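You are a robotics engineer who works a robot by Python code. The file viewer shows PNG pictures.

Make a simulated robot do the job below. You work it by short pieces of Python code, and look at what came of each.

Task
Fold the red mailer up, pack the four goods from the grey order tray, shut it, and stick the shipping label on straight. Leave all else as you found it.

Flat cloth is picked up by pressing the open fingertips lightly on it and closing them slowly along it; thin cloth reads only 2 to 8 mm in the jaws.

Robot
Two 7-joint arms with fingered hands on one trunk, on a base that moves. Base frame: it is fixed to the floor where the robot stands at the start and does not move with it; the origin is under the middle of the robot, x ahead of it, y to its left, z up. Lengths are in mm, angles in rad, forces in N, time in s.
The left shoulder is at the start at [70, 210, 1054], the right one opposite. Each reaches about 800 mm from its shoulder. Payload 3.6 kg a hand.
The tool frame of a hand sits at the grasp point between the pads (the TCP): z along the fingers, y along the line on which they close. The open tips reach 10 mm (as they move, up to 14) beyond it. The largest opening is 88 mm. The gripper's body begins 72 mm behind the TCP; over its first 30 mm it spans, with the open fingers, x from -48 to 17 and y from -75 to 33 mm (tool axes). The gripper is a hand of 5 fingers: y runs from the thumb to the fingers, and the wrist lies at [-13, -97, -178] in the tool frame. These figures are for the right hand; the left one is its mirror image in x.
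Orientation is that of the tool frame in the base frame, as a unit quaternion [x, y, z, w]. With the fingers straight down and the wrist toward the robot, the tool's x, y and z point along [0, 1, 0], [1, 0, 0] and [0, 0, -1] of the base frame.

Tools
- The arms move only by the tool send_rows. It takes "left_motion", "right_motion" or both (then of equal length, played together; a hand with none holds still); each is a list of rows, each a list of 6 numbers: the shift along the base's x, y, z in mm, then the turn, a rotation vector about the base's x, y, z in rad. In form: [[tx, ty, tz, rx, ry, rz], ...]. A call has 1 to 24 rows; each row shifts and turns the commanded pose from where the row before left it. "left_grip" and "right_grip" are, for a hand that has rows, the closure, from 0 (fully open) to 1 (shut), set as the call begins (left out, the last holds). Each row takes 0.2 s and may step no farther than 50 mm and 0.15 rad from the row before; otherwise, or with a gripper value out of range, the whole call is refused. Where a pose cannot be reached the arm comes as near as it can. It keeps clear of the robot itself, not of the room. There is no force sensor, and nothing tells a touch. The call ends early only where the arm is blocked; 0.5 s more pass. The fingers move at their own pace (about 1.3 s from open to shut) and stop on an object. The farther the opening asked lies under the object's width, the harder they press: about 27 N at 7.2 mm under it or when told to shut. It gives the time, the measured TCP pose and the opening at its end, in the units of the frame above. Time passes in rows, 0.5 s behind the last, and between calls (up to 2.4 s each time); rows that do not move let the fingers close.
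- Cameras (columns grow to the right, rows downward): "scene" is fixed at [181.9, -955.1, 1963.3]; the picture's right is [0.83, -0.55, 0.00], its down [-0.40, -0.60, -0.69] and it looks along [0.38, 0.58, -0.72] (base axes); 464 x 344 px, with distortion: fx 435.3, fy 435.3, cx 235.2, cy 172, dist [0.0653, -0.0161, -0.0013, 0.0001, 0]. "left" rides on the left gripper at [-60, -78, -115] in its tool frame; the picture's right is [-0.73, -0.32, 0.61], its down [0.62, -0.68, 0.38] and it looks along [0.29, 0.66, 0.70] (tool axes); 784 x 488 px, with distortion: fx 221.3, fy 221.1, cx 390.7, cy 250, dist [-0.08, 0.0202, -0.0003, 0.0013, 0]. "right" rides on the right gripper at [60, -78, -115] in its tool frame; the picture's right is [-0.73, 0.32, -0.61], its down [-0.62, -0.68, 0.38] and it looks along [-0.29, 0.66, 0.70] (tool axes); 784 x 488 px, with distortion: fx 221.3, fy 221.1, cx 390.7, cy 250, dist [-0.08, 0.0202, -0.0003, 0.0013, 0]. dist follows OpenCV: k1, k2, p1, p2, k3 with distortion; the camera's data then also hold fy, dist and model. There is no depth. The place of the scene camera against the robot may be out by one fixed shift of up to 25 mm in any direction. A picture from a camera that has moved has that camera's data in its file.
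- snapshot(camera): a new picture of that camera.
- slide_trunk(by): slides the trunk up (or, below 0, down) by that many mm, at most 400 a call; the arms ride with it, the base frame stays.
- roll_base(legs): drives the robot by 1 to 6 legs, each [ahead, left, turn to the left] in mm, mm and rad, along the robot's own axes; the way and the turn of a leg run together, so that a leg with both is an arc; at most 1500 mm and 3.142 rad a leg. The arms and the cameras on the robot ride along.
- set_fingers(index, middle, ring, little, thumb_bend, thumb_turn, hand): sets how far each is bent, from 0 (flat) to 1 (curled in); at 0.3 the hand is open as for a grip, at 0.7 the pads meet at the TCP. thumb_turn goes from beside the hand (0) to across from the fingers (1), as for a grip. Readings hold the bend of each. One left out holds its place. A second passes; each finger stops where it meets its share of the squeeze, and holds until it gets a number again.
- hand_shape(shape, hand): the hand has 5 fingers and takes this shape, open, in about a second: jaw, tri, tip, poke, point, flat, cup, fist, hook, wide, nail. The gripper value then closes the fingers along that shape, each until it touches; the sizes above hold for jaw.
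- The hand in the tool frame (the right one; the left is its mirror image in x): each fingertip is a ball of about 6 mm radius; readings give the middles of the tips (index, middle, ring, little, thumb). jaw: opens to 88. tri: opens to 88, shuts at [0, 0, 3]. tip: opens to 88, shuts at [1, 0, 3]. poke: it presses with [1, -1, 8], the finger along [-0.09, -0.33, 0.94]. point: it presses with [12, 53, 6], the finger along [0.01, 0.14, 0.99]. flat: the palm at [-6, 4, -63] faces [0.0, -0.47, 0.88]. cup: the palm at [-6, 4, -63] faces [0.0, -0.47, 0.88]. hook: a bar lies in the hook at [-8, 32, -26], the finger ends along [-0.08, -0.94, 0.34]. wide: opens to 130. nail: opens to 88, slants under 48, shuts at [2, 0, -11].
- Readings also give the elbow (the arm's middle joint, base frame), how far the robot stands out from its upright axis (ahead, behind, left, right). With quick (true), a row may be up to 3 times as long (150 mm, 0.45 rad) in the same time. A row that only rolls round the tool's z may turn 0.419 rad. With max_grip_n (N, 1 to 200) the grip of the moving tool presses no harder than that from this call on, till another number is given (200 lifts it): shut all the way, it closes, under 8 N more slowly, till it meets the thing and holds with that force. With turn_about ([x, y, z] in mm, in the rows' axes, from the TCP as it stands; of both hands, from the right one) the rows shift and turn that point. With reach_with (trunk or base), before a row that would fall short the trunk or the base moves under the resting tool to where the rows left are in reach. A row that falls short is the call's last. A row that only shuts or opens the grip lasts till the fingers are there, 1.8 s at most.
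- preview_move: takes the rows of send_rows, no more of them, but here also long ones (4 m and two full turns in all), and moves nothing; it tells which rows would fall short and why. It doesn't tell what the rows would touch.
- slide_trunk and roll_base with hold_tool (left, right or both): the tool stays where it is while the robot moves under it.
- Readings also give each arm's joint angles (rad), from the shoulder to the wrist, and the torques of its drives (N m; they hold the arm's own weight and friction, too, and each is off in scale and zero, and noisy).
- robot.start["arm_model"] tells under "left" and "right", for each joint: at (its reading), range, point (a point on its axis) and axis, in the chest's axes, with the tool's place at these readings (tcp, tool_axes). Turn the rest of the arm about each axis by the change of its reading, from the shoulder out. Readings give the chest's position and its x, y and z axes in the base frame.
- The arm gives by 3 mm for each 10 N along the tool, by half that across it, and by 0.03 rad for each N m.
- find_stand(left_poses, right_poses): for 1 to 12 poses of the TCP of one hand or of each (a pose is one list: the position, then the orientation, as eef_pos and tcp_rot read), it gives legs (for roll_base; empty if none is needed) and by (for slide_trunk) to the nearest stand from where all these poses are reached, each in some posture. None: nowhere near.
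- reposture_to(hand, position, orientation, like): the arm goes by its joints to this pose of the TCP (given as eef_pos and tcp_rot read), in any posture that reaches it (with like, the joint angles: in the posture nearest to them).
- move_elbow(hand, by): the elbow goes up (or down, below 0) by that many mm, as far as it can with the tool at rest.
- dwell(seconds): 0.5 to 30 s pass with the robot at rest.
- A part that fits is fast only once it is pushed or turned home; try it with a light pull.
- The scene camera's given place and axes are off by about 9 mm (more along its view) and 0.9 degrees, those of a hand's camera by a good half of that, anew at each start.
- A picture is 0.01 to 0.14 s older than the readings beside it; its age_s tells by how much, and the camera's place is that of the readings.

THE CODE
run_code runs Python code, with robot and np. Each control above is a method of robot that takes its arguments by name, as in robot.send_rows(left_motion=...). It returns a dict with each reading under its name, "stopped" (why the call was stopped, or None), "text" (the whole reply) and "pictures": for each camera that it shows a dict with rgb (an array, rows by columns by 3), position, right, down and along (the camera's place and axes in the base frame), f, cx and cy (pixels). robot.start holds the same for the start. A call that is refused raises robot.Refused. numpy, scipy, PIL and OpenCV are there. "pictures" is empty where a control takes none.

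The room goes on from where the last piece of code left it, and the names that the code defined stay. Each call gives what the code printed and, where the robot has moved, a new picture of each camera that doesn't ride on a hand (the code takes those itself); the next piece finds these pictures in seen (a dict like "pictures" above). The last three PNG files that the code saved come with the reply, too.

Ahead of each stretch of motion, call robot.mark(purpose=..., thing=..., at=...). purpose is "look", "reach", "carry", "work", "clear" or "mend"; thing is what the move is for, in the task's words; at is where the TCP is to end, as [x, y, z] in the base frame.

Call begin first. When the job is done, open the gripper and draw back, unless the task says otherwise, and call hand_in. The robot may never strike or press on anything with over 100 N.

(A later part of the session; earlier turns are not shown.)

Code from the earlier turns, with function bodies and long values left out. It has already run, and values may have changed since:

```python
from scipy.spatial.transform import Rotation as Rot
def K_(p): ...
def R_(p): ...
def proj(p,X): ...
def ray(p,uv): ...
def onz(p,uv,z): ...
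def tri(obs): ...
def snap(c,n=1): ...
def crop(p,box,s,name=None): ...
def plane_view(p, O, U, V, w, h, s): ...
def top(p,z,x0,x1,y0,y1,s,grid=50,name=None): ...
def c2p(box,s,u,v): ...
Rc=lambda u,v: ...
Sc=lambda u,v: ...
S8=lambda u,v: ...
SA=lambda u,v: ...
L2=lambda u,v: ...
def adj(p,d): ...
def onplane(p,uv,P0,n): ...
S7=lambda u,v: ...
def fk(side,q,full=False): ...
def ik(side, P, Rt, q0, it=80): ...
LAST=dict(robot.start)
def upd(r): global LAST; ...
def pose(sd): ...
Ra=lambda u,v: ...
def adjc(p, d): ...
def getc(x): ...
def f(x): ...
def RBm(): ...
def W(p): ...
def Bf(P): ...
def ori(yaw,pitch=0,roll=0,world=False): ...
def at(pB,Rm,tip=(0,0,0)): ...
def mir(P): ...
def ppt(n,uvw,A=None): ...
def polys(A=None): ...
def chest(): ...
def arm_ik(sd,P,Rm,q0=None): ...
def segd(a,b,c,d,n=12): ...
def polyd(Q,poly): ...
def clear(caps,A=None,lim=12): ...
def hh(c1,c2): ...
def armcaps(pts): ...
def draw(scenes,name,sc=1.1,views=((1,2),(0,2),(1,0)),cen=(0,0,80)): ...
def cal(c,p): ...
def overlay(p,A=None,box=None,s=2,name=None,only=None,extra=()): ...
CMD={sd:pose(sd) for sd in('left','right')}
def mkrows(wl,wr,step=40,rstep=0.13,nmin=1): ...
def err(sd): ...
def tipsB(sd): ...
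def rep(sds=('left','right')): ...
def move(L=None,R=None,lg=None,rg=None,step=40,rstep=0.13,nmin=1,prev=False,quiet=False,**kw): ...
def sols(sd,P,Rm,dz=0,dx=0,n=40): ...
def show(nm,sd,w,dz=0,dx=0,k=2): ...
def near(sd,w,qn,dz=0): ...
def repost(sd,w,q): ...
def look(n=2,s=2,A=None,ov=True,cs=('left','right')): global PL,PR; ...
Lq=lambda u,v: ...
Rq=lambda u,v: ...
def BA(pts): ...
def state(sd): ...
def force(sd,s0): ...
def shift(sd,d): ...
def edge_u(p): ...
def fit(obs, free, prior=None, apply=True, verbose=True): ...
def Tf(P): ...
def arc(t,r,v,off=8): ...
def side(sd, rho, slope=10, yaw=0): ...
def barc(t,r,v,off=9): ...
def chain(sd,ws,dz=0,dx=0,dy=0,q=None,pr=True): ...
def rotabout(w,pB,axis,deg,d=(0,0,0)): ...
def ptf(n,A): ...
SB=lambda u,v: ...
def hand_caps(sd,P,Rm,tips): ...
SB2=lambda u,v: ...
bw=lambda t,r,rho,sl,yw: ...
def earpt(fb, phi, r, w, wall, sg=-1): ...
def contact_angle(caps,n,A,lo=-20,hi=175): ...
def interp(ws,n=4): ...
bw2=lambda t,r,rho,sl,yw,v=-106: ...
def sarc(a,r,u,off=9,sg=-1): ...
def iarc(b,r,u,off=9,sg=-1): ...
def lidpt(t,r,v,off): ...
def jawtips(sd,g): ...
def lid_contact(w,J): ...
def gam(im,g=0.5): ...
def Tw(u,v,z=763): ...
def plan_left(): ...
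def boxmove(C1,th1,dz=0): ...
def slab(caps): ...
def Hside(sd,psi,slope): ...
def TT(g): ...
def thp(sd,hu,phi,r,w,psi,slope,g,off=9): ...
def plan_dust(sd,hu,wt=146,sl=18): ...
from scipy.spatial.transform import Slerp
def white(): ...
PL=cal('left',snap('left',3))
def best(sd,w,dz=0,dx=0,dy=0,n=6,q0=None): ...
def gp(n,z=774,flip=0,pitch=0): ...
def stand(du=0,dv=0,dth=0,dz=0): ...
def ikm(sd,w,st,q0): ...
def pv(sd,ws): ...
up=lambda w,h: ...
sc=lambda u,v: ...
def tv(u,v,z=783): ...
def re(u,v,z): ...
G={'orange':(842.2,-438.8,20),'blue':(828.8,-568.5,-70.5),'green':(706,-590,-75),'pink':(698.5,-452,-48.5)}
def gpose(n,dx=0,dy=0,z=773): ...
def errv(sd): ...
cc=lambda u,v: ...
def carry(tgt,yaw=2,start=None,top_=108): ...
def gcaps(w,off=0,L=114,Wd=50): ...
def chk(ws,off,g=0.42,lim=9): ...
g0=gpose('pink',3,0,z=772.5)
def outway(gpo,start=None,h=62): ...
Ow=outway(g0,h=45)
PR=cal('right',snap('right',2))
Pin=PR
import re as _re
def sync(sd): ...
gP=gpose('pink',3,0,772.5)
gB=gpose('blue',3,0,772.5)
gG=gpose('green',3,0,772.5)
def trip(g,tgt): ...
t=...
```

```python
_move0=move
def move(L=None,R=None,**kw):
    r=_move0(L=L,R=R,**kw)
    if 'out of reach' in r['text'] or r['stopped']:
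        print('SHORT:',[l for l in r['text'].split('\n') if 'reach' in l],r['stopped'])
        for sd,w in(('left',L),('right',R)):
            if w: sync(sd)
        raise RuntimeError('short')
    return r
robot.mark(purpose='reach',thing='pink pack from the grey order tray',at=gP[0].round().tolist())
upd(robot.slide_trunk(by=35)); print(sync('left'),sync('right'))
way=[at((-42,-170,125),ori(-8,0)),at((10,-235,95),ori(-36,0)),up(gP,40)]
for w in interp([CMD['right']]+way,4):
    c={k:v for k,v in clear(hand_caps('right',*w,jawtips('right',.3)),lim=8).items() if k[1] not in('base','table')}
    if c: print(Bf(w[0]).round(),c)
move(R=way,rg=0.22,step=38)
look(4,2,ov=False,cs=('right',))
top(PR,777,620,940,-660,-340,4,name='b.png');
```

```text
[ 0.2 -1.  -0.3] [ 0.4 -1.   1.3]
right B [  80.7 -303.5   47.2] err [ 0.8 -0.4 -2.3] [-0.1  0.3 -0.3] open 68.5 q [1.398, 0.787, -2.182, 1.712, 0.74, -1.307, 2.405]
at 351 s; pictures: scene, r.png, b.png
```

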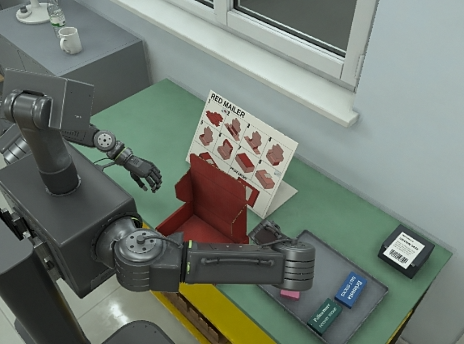

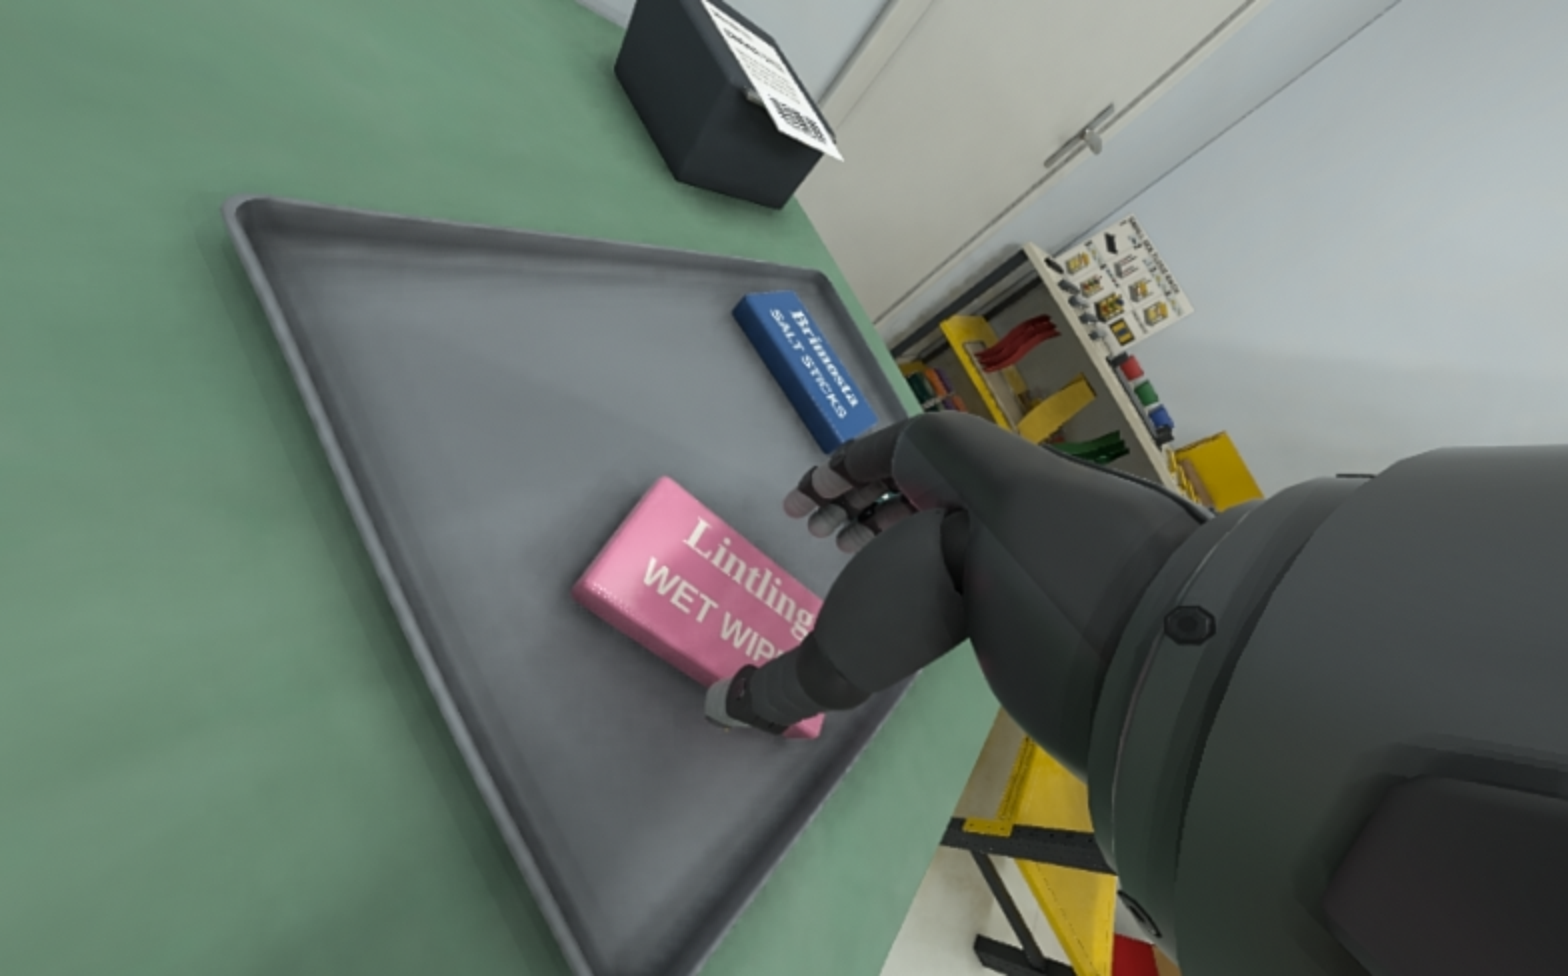

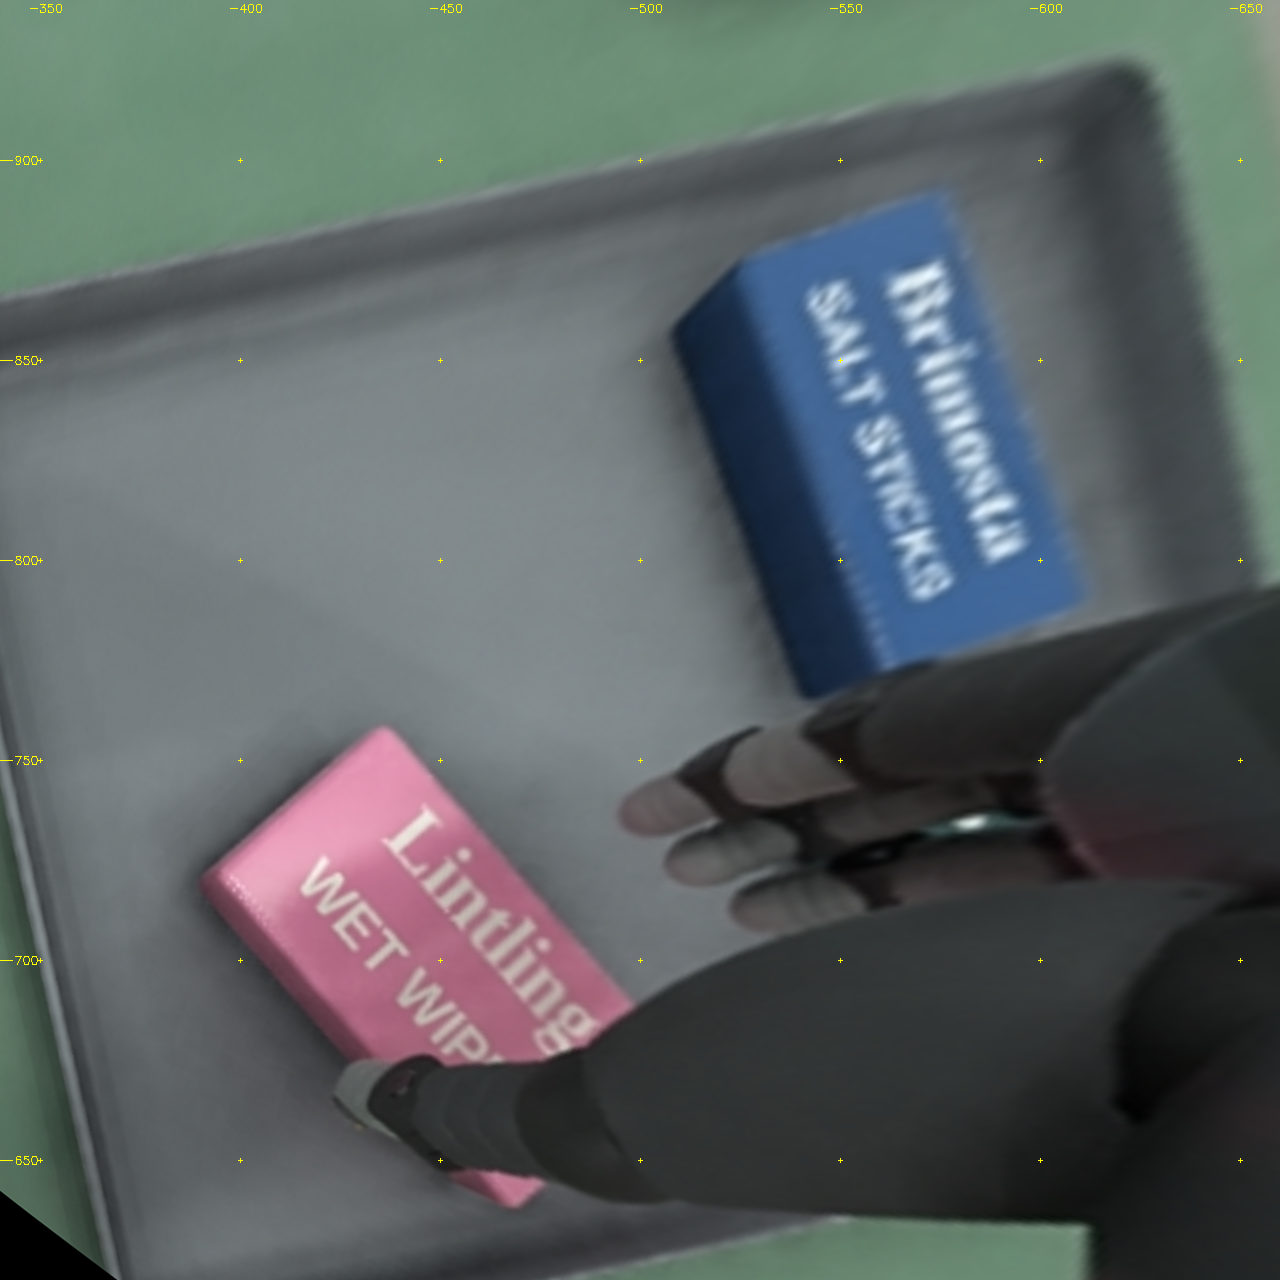

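```python
Plab1=PR
G['pink']=(699.3,-452.5,-47.5); G['blue']=(830,-567.5,-70.5)
gP=gpose('pink',1,0,773)
e=errv('right'); sR=state('right')
move(R=[(gP[0]-e*[1,1,0.6],gP[1])],step=14)
print((pose('right')[0]-gP[0])@gP[1],force('right',sR))
move(R=[CMD['right']],rg=1.0,max_grip_n=14)
print(LAST['right_opening'],(pose('right')[0]+np.array(LAST['right_fingertips'])@pose('right')[1].T).round(1))
def carry(tgt,yaw=2,start=None,top_=108):
    s=start or CMD['right']
    a=(s[0]+[0,0,40],s[1]); c=at((-46,-185,top_),ori(-4,0))
    sl=Slerp([0,1],Rot.from_matrix(np.array([a[1],c[1]])))
    b=((a[0]+c[0])/2+[0,0,22],sl(0.6).as_matrix())
    mid=[at((-48,-55,top_),ori(yaw,0))]
    if tgt[0]>0: mid+=[at((-12,tgt[1]*0.4,top_-6),ori(yaw,0)),at((tgt[0]-2,tgt[1]-2,tgt[2]+55),ori(yaw,0))]
    else: mid+=[at((tgt[0]-2,tgt[1]-2,top_-14),ori(yaw,0))]
    return [a,b,c]+mid+[at((tgt[0],tgt[1],tgt[2]+14),ori(yaw,0))]
tg=(25,38,11)
Cw=carry(tg)
chk(Cw+[at(tg,ori(2,0))],-1,g=0.36)
print(pv('right',Cw+[at(tg,ori(2,0))])[:200])
for px in [(645,516),(583,600)]: print(Bf(onz(Pin,L2(*px),763+15).ravel()))
```

```text
right B [  78.4 -305.3   10.6] err [ 0.4 -1.1 -0.8] [-0.1  0.3 -0. ] open 68.5 q [1.328, 0.74, -2.21, 1.62, 0.696, -1.234, 2.433]
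[-0.625  0.479 -0.6  ] (array([-0.3,  0.7,  2.3]), array([ -2.3,  -2.7, -35.2]))
right B [  78.3 -305.3   10.9] err [ 0.3 -1.2 -0.5] [-0.3  0.3 -0. ] open 52.2 q [1.328, 0.74, -2.21, 1.62, 0.696, -1.234, 2.435]
52.2 [[ 725.4 -472.9  771.3]
 [ 714.2 -482.2  770.8]
 [ 703.  -490.3  773.9]
 [ 692.1 -497.7  784.8]
 [ 677.9 -427.1  770.8]]
[24. 37. 39.] {('f2', 'back'): 9}
[25. 38. 25.] {('f1', 'back'): 8, ('f2', 'back'): 7, ('t2', 'back'): 9}
[25. 38. 20.] {('f1', 'back'): 8, ('f2', 'back'): 7, ('t2', 'back'): 9}
[25. 38. 16.] {('f1', 'back'): 7, ('t1', 'back'): 9, ('f2', 'back'): 7, ('t2', 'back'): 9}
[25. 38. 11.] {('f1', 'back'): 7, ('t1', 'back'): 9, ('f2', 'back'): 7, ('t2', 'back'): 8}
every row is in reach
right fingertips at the last pose, as now bent (base frame): [[577.0, -124.0, 770.0], [581.0, -138.0, 770.0], [583.0, -152.0, 774.0], [588.0, -164.0, 784.0], [517.0, -149.0, 770.
[-8.495 23.725 15.   ]
[-54.037  22.245  15.   ]
at 353 s; pictures: scene
```

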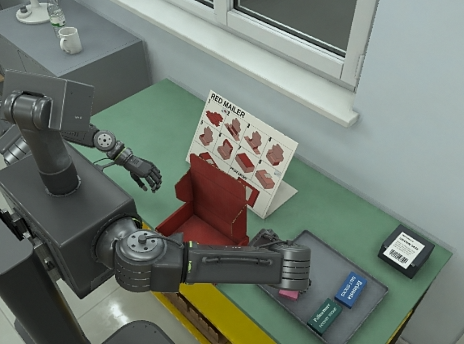

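```python
tg=(23.5,40,11); Cw=carry(tg)
robot.mark(purpose='carry',thing='pink pack',at=W(tg).round().tolist())
move(R=Cw[:1],step=20,quiet=True); print(LAST['right_opening']); assert LAST['right_opening']>44
move(R=Cw[1:],step=36); print(LAST['right_opening'])
look(3,2)
```

```text
49.9
right B [24.3 41.1 26. ] err [0.8 1.1 1. ] [-0.4  0.4 -0.2] open 49.9 q [1.272, 0.15, -2.206, 1.785, 0.401, -1.251, 2.066]
49.9
at 359 s; pictures: scene, l.png, r.png
```

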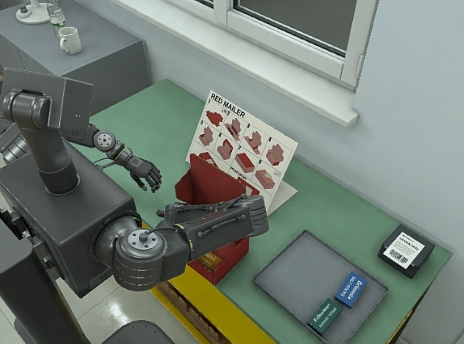

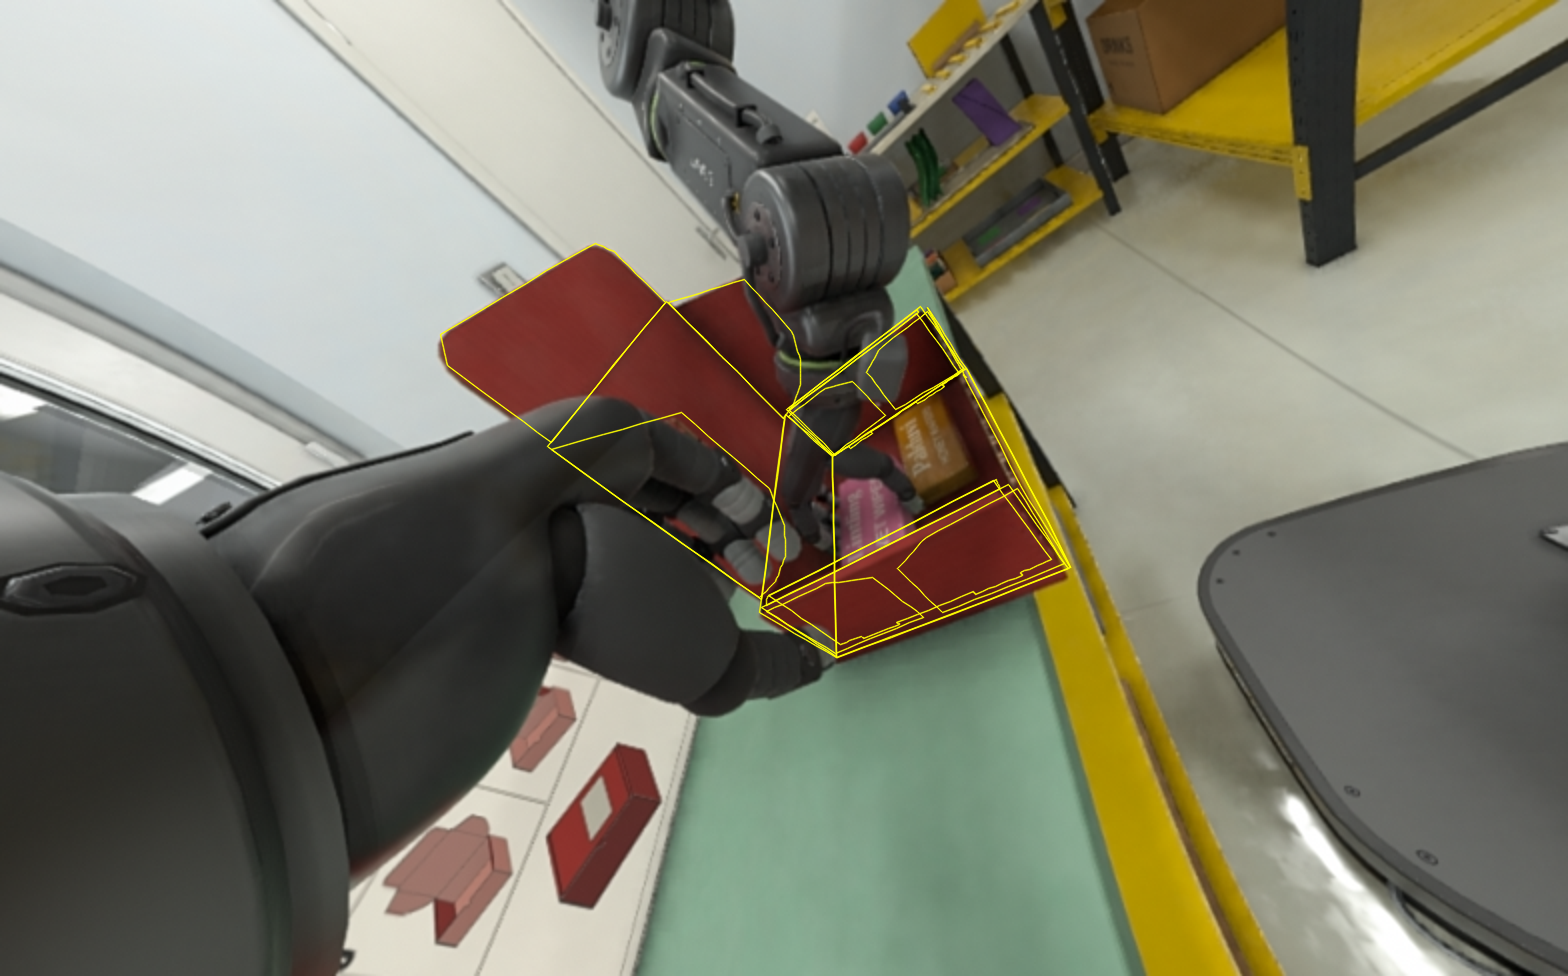

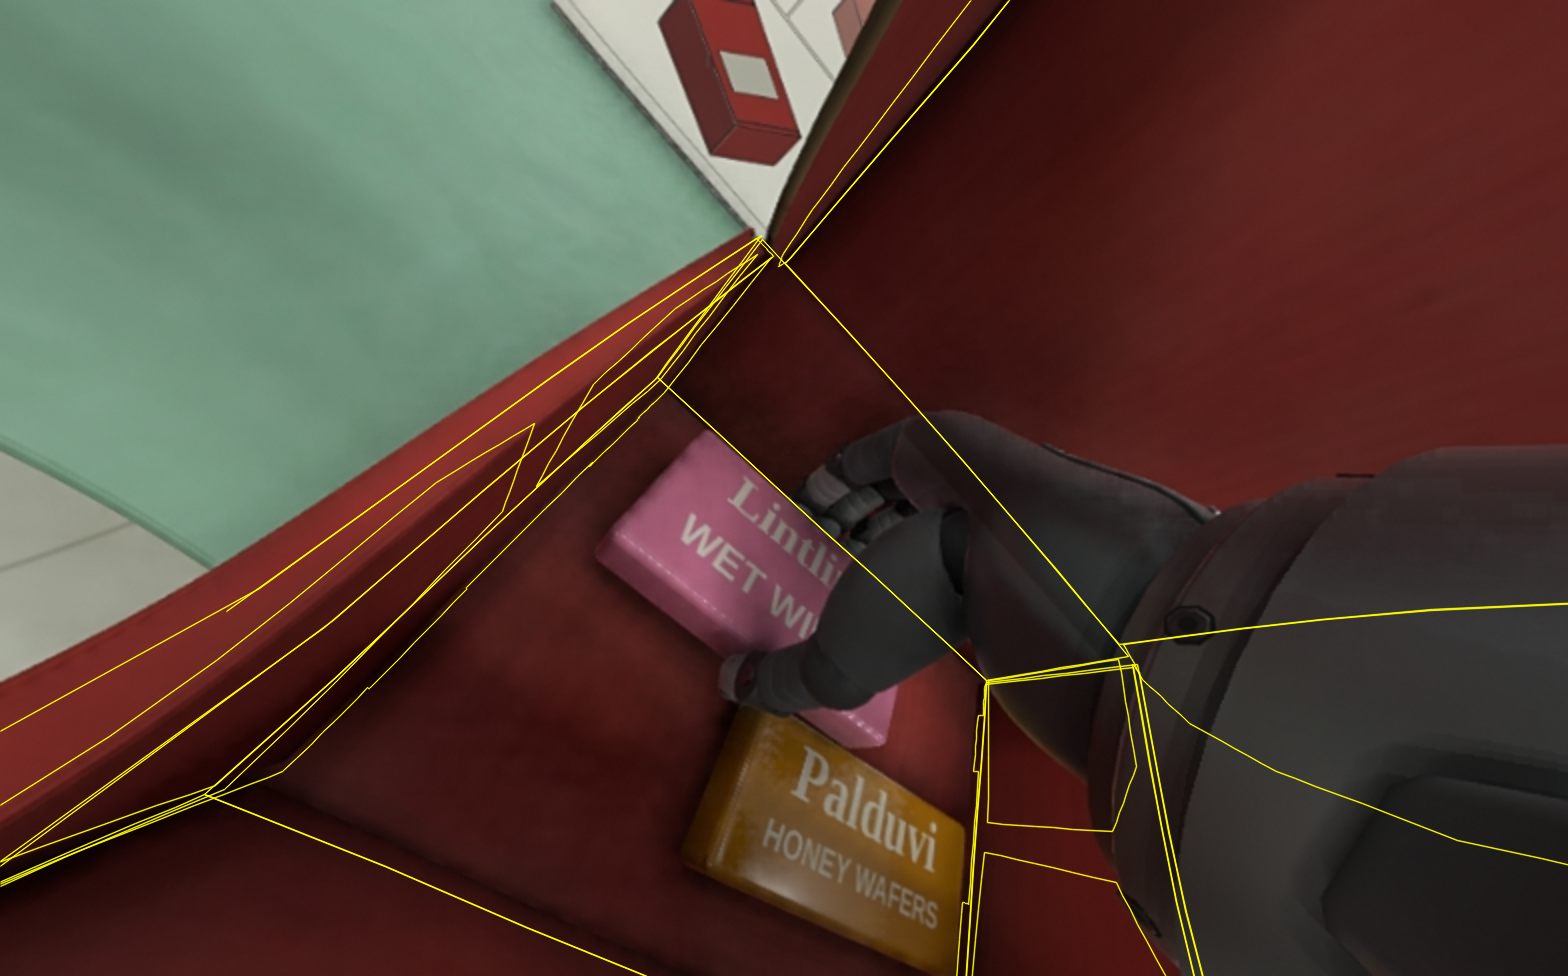

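```python
sR=state('right')
move(R=[at((24.5,40,11),ori(2,0))],step=7); print(force('right',sR),tipsB('right'))
def outway(gpo,start=None,h=40):
    s=Bf((start or CMD['right'])[0])
    a=[at((s[0],s[1],s[2]+1),ori(2,0)),at((s[0]-(3 if s[0]>0 else -1),s[1],max(66,s[2]+32)),ori(2,0))]
    if s[0]>0: a+=[at((-14,10,98),ori(2,0))]
    a+=[at((-46,-55,104),ori(2,0)),at((-45,-175,104),ori(-6,0))]
    e=(gpo[0]+[0,0,h],gpo[1]); sl=Slerp([0,1],Rot.from_matrix(np.array([a[-1][1],e[1]])))
    return a+[((a[-1][0]+e[0])/2+[0,0,12],sl(0.55).as_matrix()),e]
gB=gpose('blue',1,0,773); Ow=outway(gB)
for w in interp(Ow,3):
    c={k:v for k,v in clear(hand_caps('right',*w,jawtips('right',.25)),lim=6).items() if k[1] not in('base','table')}
    if c: print(Bf(w[0]).round(),c)
t=pv('right',Ow+[gB]); print(t[:200]); assert 'every row is in reach' in t
robot.mark(purpose='clear',thing='pink pack',at=Ow[1][0].round().tolist())
move(R=Ow[:2],rg=0.27,step=30,quiet=True)
Pin=cal('right',snap('right',2)); overlay(Pin,s=2,name='a.png',only=['base'])
robot.mark(purpose='reach',thing='blue pack from the grey order tray',at=gB[0].round().tolist())
move(R=Ow[2:],step=40,rg=0.22)
look(4,2,ov=False,cs=('right',))
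top(PR,779,620,940,-660,-340,4,name='b.png');
```

```text
right B [25.2 41.3 11.9] err [0.7 1.3 0.9] [-0.3  0.2 -0.2] open 49.9 q [1.206, 0.168, -2.171, 1.745, 0.353, -1.25, 2.028]
(array([ 0.9,  0.3, -2.9]), array([  0.6,  -0.1, -12.8])) [[55.9 47.3  8.5]
 [55.1 32.9  8.4]
 [55.8 19.3 11.7]
 [55.1  5.6 22.8]
 [-7.4 40.4  9.2]]
every row is in reach
right fingertips at the last pose, as now bent (base frame): [[846.0, -594.0, 770.0], [832.0, -598.0, 770.0], [819.0, -602.0, 773.0], [806.0, -605.0, 784.0], [820.0, -536.0, 770.
right B [ 167.2 -448.4   50.9] err [-3.   4.8  0.9] [ 0.2  0.4 -0.3] open 68.9 q [1.246, 0.668, -1.904, 0.871, 1.023, -1.178, 1.997]
at 366 s; pictures: scene, a.png, r.png, b.png
```

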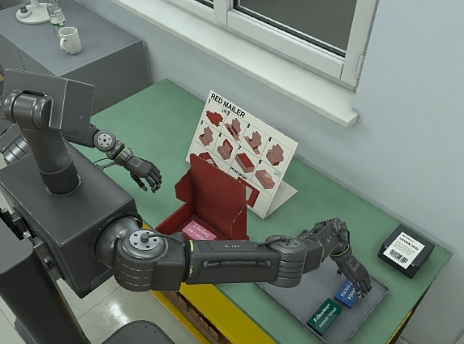

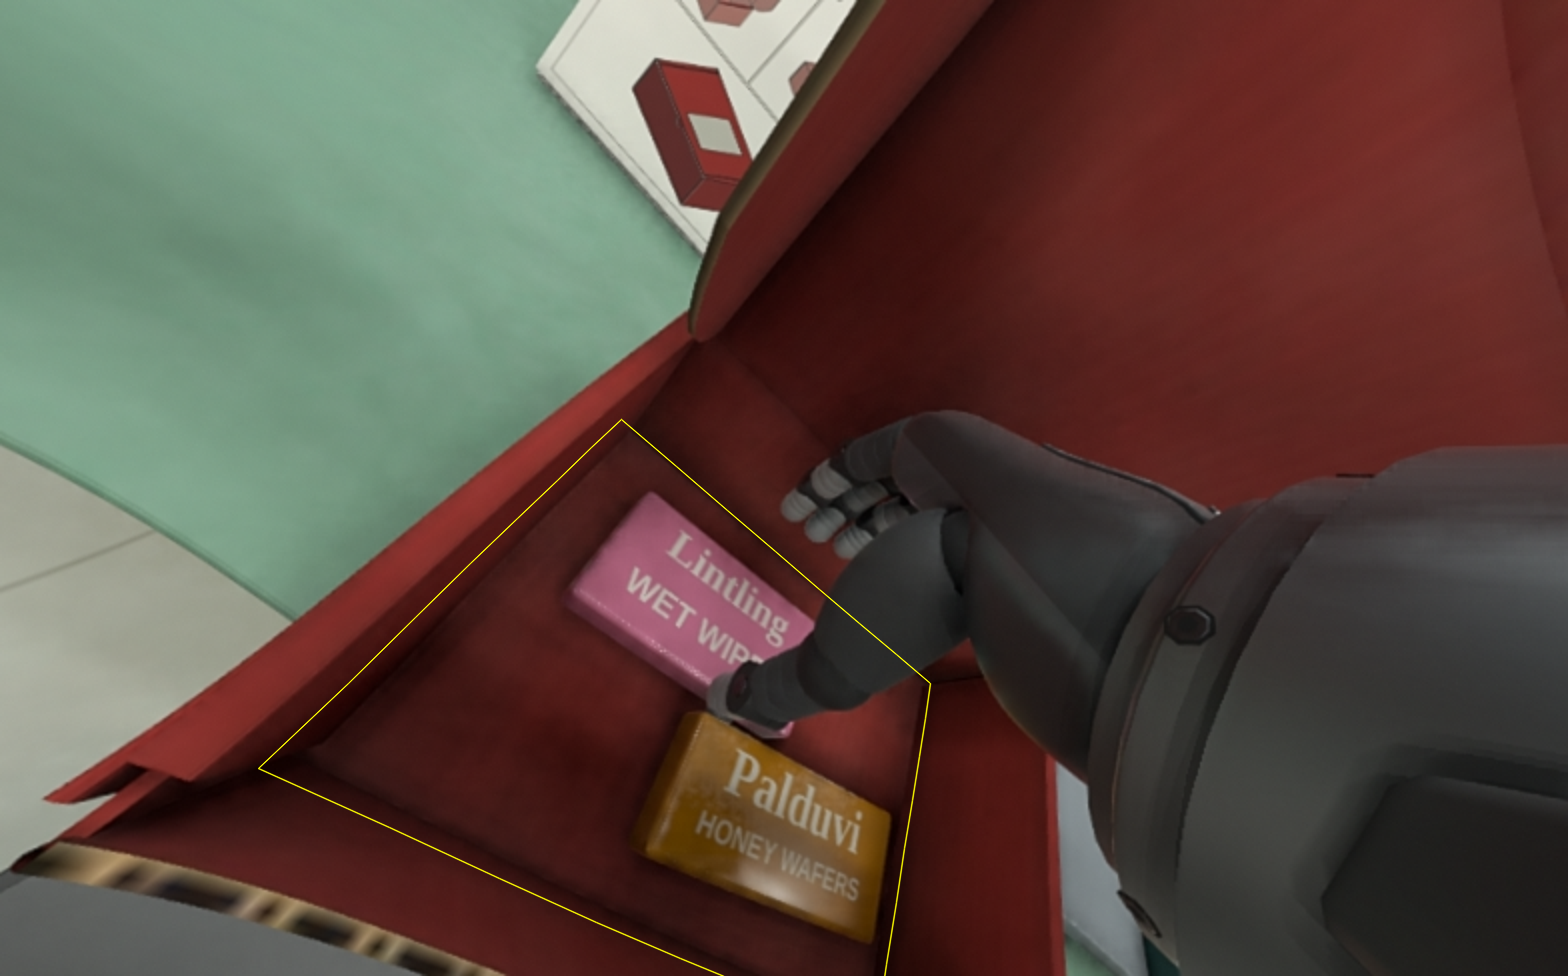

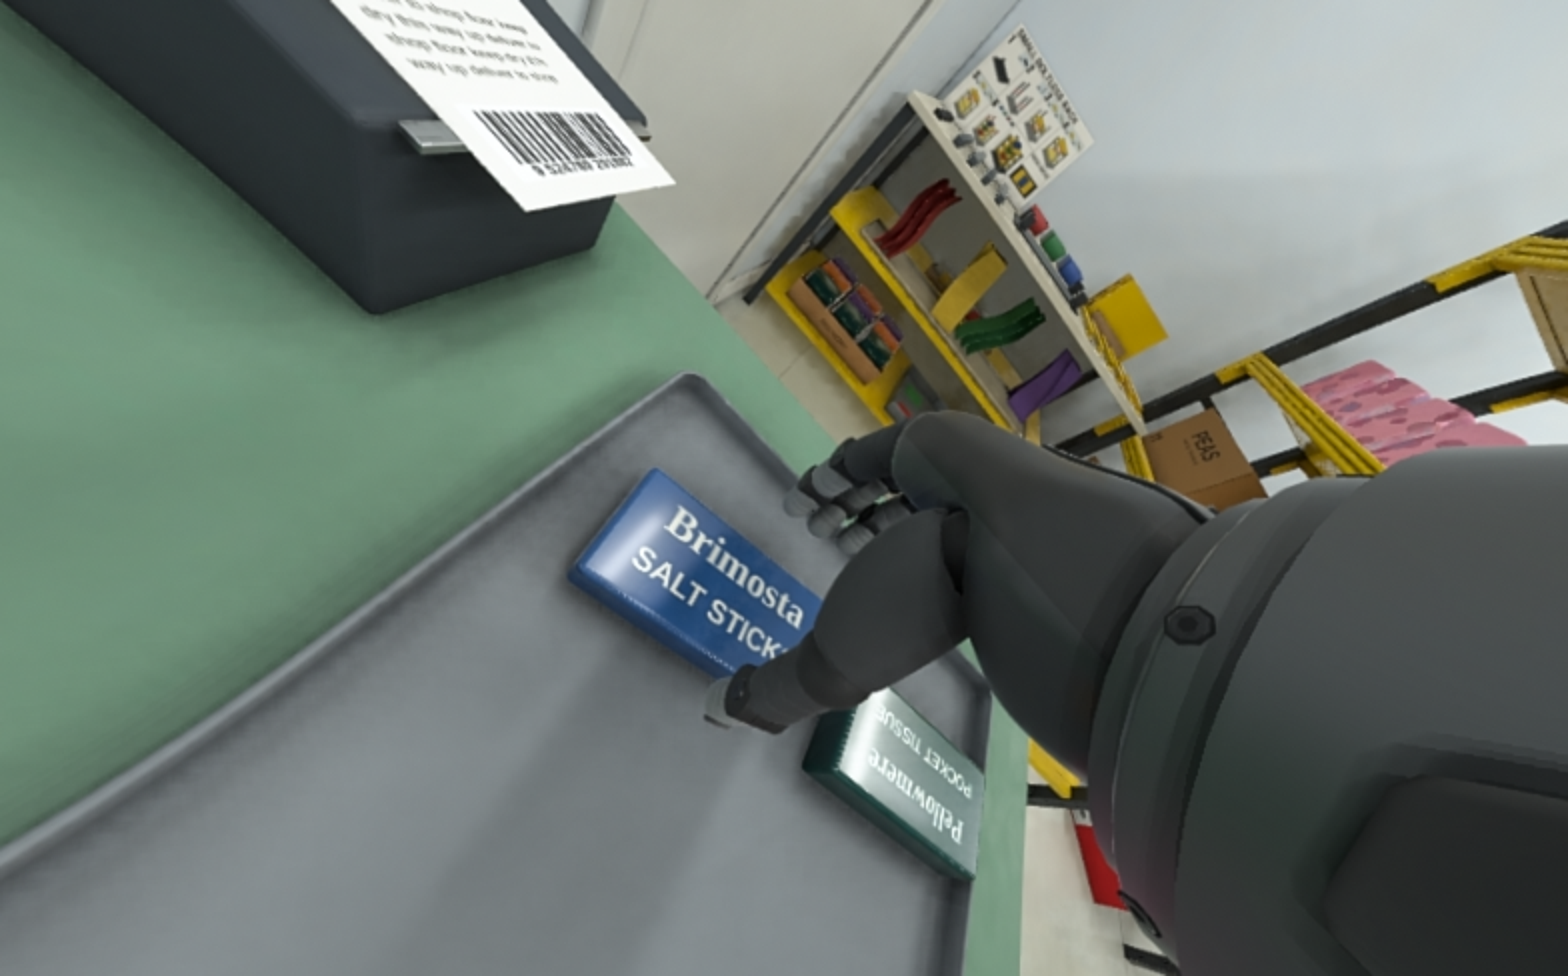

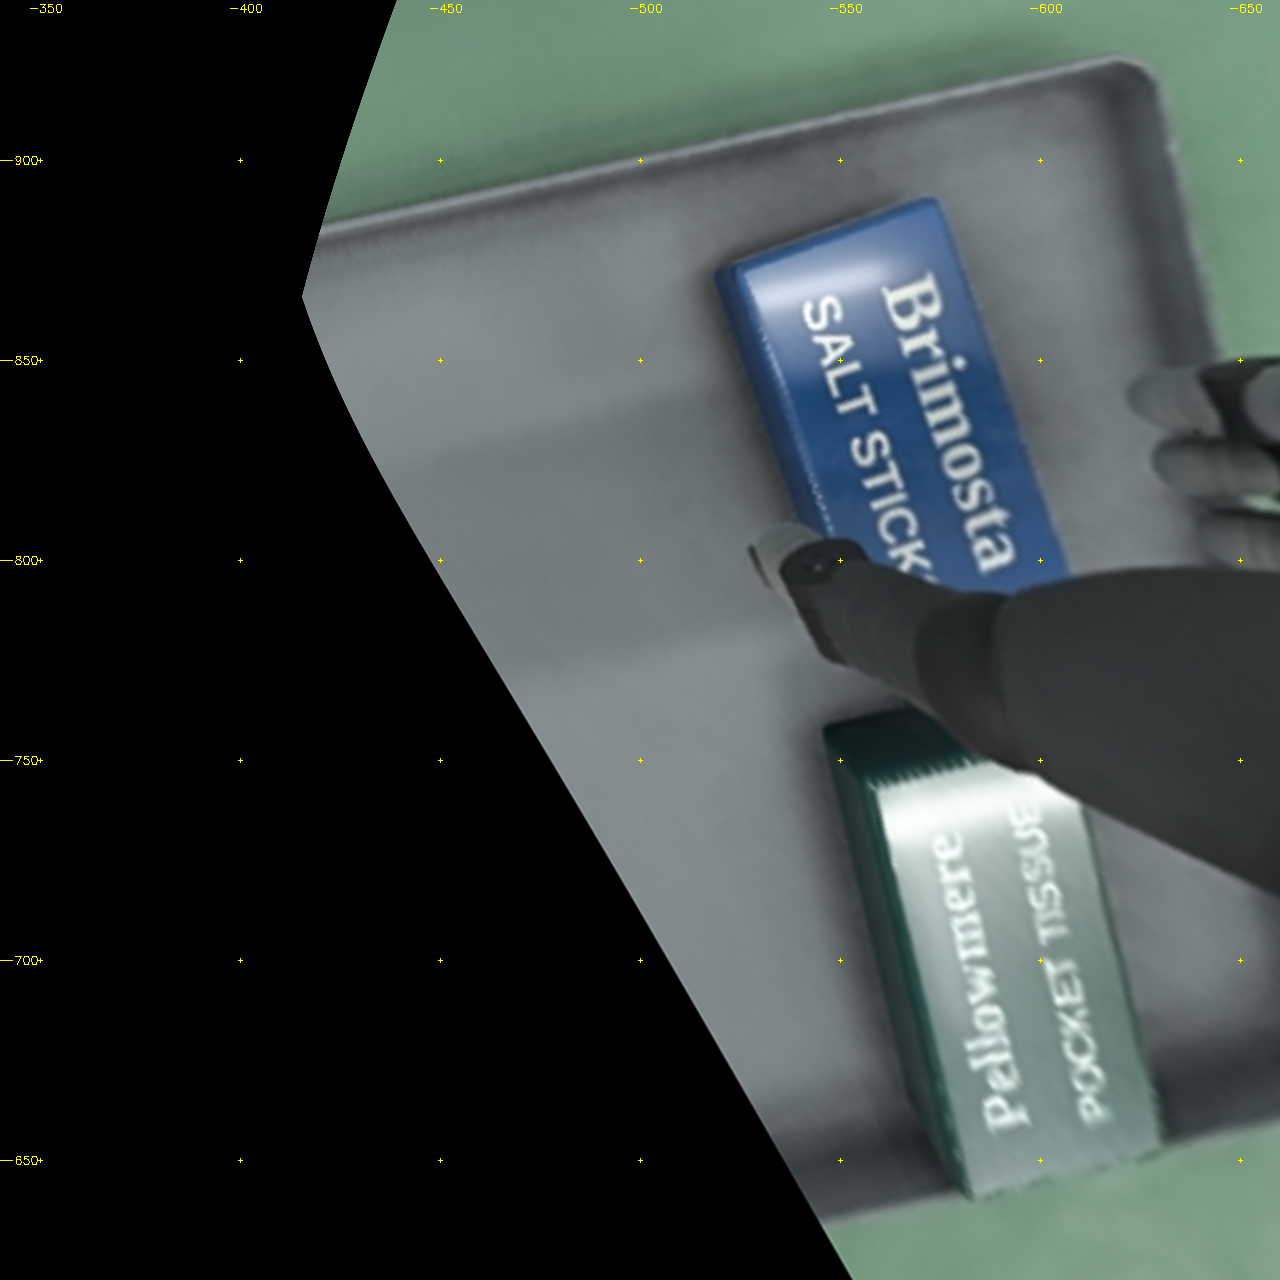

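```python
Plab2=cal('right',snap('right',8))
G['blue']=(831,-567.3,-70.4); G['green']=(702.5,-591,-75.6)
for px in [(651,491),(572,587),(700,712),(890,812),(873,941)]: print(Bf(onz(Pin,L2(*px),763+17).ravel()).round(1))
print(tri([(Pin,L2(651,491)),(PR,L2(651,491))])[1] if 0 else '')
gB=gpose('blue',1,0,773)
e=errv('right'); sR=state('right')
move(R=[(gB[0]-e*[0.8,0.8,0.6],gB[1])],step=14)
d=(pose('right')[0]-gB[0])@gB[1]; print(d,force('right',sR)); assert abs(d[2])<3
move(R=[CMD['right']],rg=1.0,max_grip_n=14)
print(LAST['right_opening'],(pose('right')[0]+np.array(LAST['right_fingertips'])@pose('right')[1].T).round(1))
tg=(24,40,29); Cw=carry(tg)
chk(Cw+[at(tg,ori(2,0))],-1,g=0.38,lim=6)
print(pv('right',Cw+[at(tg,ori(2,0))])[:100])
```

```text
[50.9 91.7 17. ]
[-2.8 91.9 17. ]
[-13.7  24.4  17. ]
[ -5.8 -89.4  17. ]
[-54.5 -93.6  17. ]

right B [ 173.3 -453.9   11.5] err [-0.2  3.3  2. ] [ 0.1  0.5 -0.3] open 68.6 q [1.122, 0.51, -1.859, 0.531, 1.059, -1.052, 1.876]
[ 2.149  0.697 -1.5  ] (array([-0.2,  1.4,  4. ]), array([  5.8,  -6.8, -40.8]))
right B [ 173.5 -455.3   10.7] err [0.  1.9 1.2] [-0.1  0.5 -0.3] open 52.6 q [1.122, 0.51, -1.861, 0.532, 1.058, -1.052, 1.878]
52.6 [[ 849.8 -595.4  771.2]
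 [ 836.  -599.9  770.8]
 [ 822.7 -604.3  774.2]
 [ 812.4 -607.1  783.3]
 [ 823.5 -535.2  770.9]]
every row is in reach
right fingertips at the last pose, as now bent (base frame): [[574.0, -123.0,
at 368 s; pictures: scene
```

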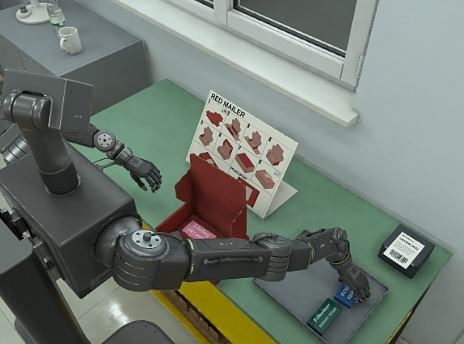

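```python
robot.mark(purpose='carry',thing='blue pack',at=W(tg).round().tolist())
move(R=Cw[:1],step=20,quiet=True); print(LAST['right_opening']); assert LAST['right_opening']>44
move(R=Cw[1:],step=38); print(LAST['right_opening'])
sR=state('right')
move(R=[at((23.5,39.5,28),ori(2,0))],step=7); print(force('right',sR),tipsB('right'))
look(3,2,cs=('right',),ov=False); crop(PL,(350,180,550,340),6,'l.png');
```

```text
48.2
right B [23.8 41.3 42.6] err [-0.2  1.3 -0.4] [-0.1 -0.1 -0.2] open 48.2 q [1.328, 0.152, -2.213, 1.845, 0.429, -1.271, 2.091]
48.2
right B [22.4 40.1 29.9] err [-1.1  0.6  1.9] [-0.2 -0.1 -0.2] open 48.8 q [1.255, 0.171, -2.183, 1.803, 0.375, -1.274, 2.051]
(array([ 1.2, -0.3,  5. ]), array([ -0.1,  -0.9, -15.3])) [[52.1 46.6 25.2]
 [52.6 32.3 27.2]
 [51.9 19.1 30.4]
 [57.6  6.7 40.7]
 [-9.8 40.1 26.5]]
at 375 s; pictures: scene, r.png, l.png
```

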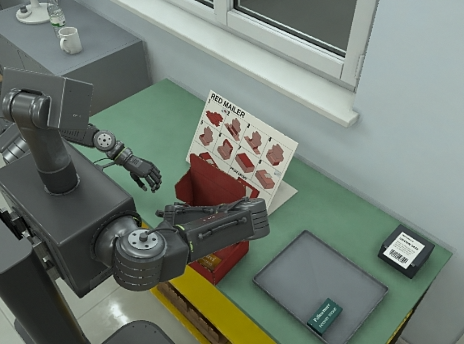

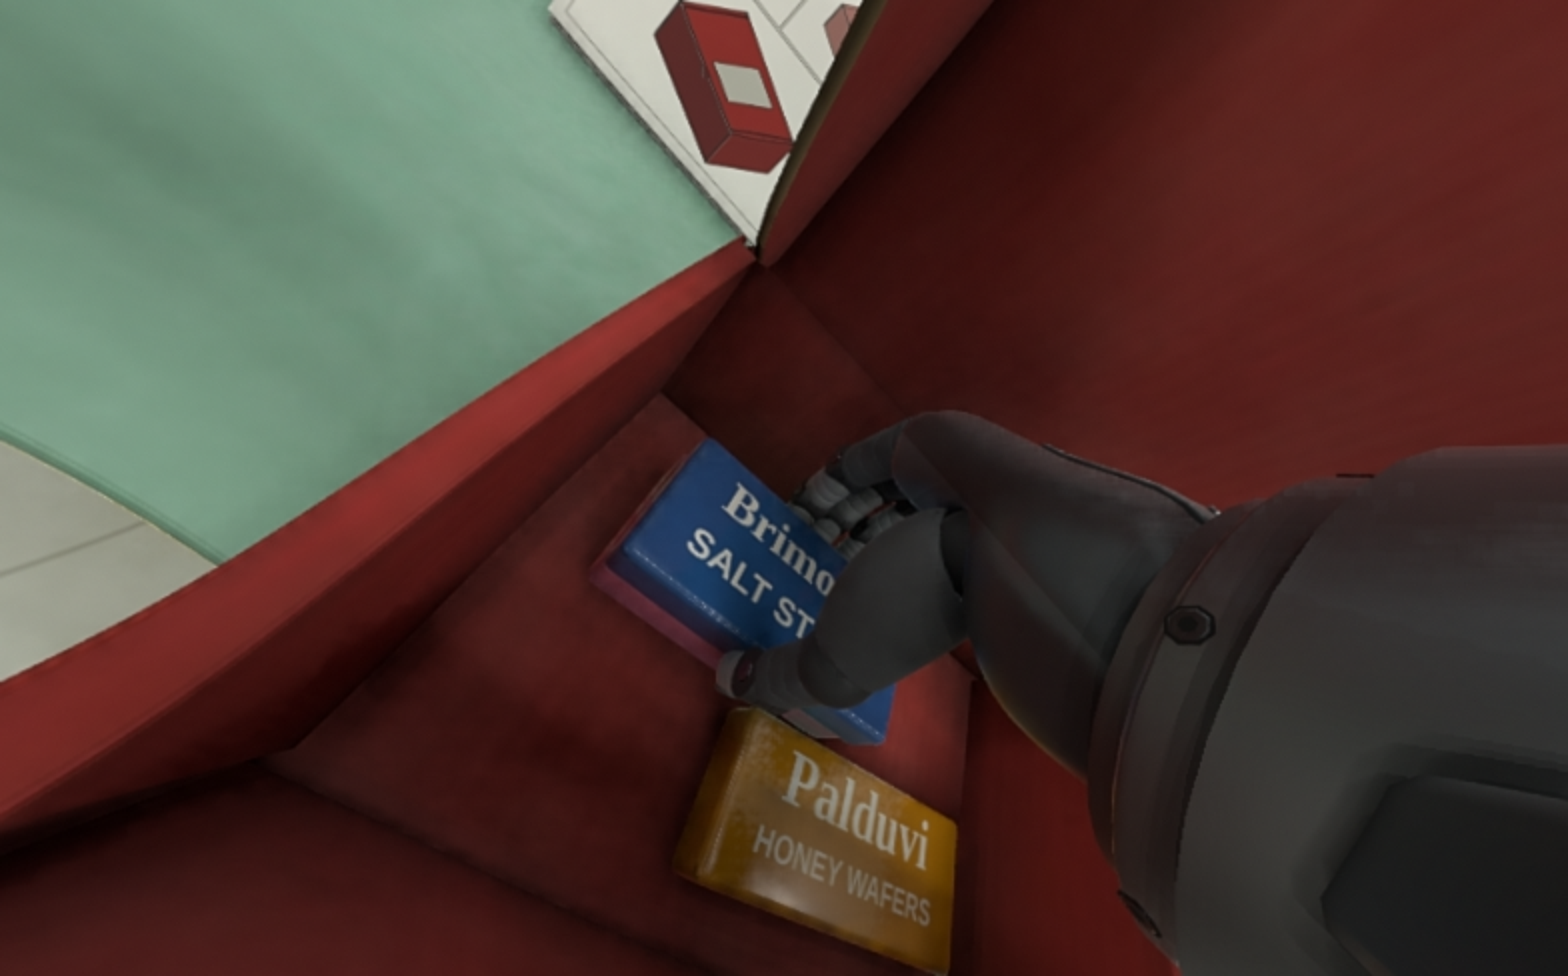

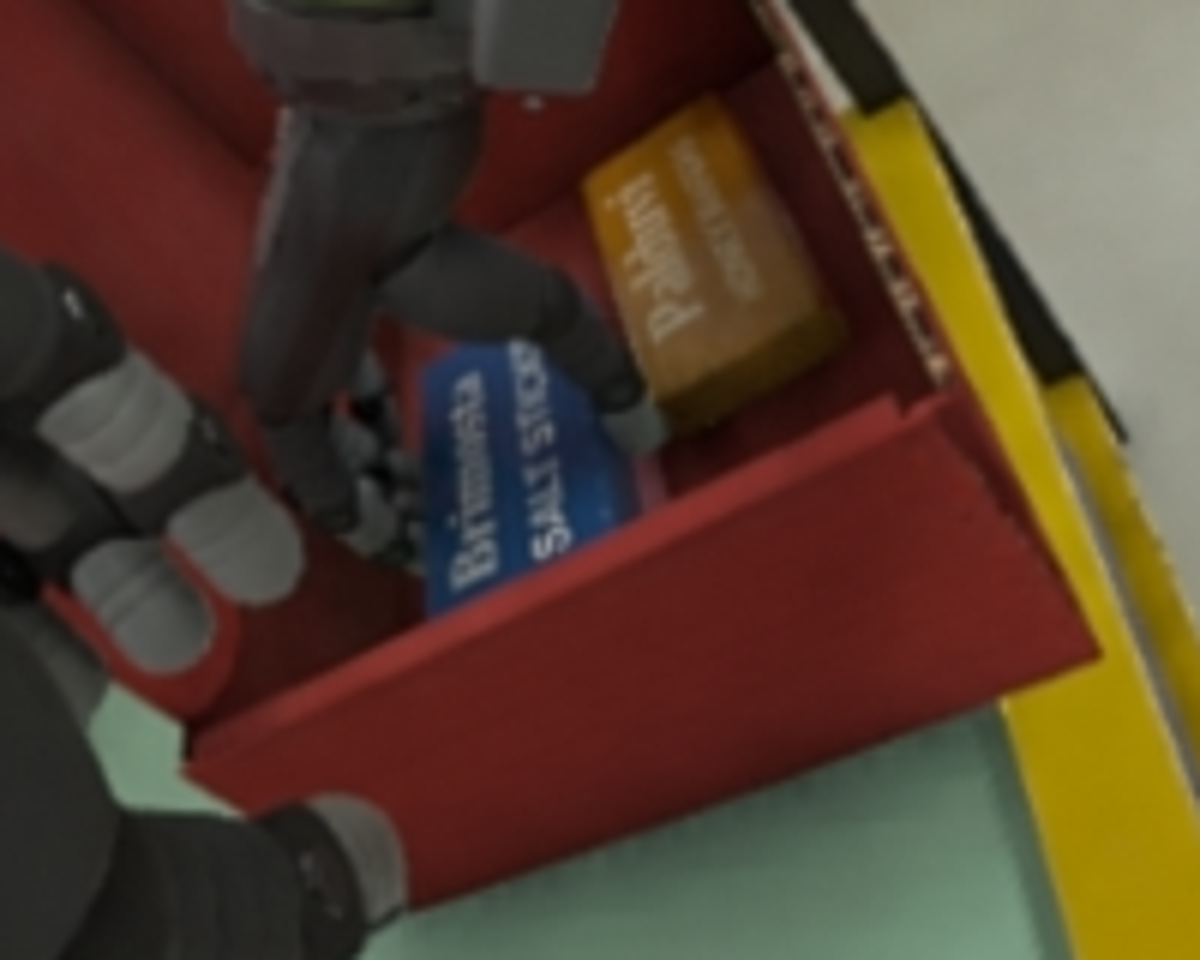

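```python
gG=gpose('green',1,0,774.5); Ow=outway(gG)
for w in interp(Ow,3):
    c={k:v for k,v in clear(hand_caps('right',*w,jawtips('right',.25)),lim=6).items() if k[1] not in('base','table')}
    if c: print(Bf(w[0]).round(),c)
t=pv('right',Ow+[gG]); print(t[:100]); assert 'every row is in reach' in t
robot.mark(purpose='clear',thing='blue pack',at=Ow[1][0].round().tolist())
move(R=Ow[:2],rg=0.28,step=30,quiet=True)
Pin=cal('right',snap('right',2)); overlay(Pin,s=2,name='a.png',only=['base'])
robot.mark(purpose='reach',thing='green pack from the grey order tray',at=gG[0].round().tolist())
move(R=Ow[2:],step=40)
look(4,2,ov=False,cs=('right',))
top(PR,782,620,940,-660,-340,4,name='b.png');
```

```text
every row is in reach
right fingertips at the last pose, as now bent (base frame): [[715.0, -618.0, 
right B [  44.3 -437.7   52.1] err [3.  0.7 0.6] [ 0.3  0.3 -0.4] open 64.5 q [1.333, 1.012, -2.07, 1.536, 0.895, -1.306, 2.419]
at 381 s; pictures: scene, a.png, r.png, b.png
```

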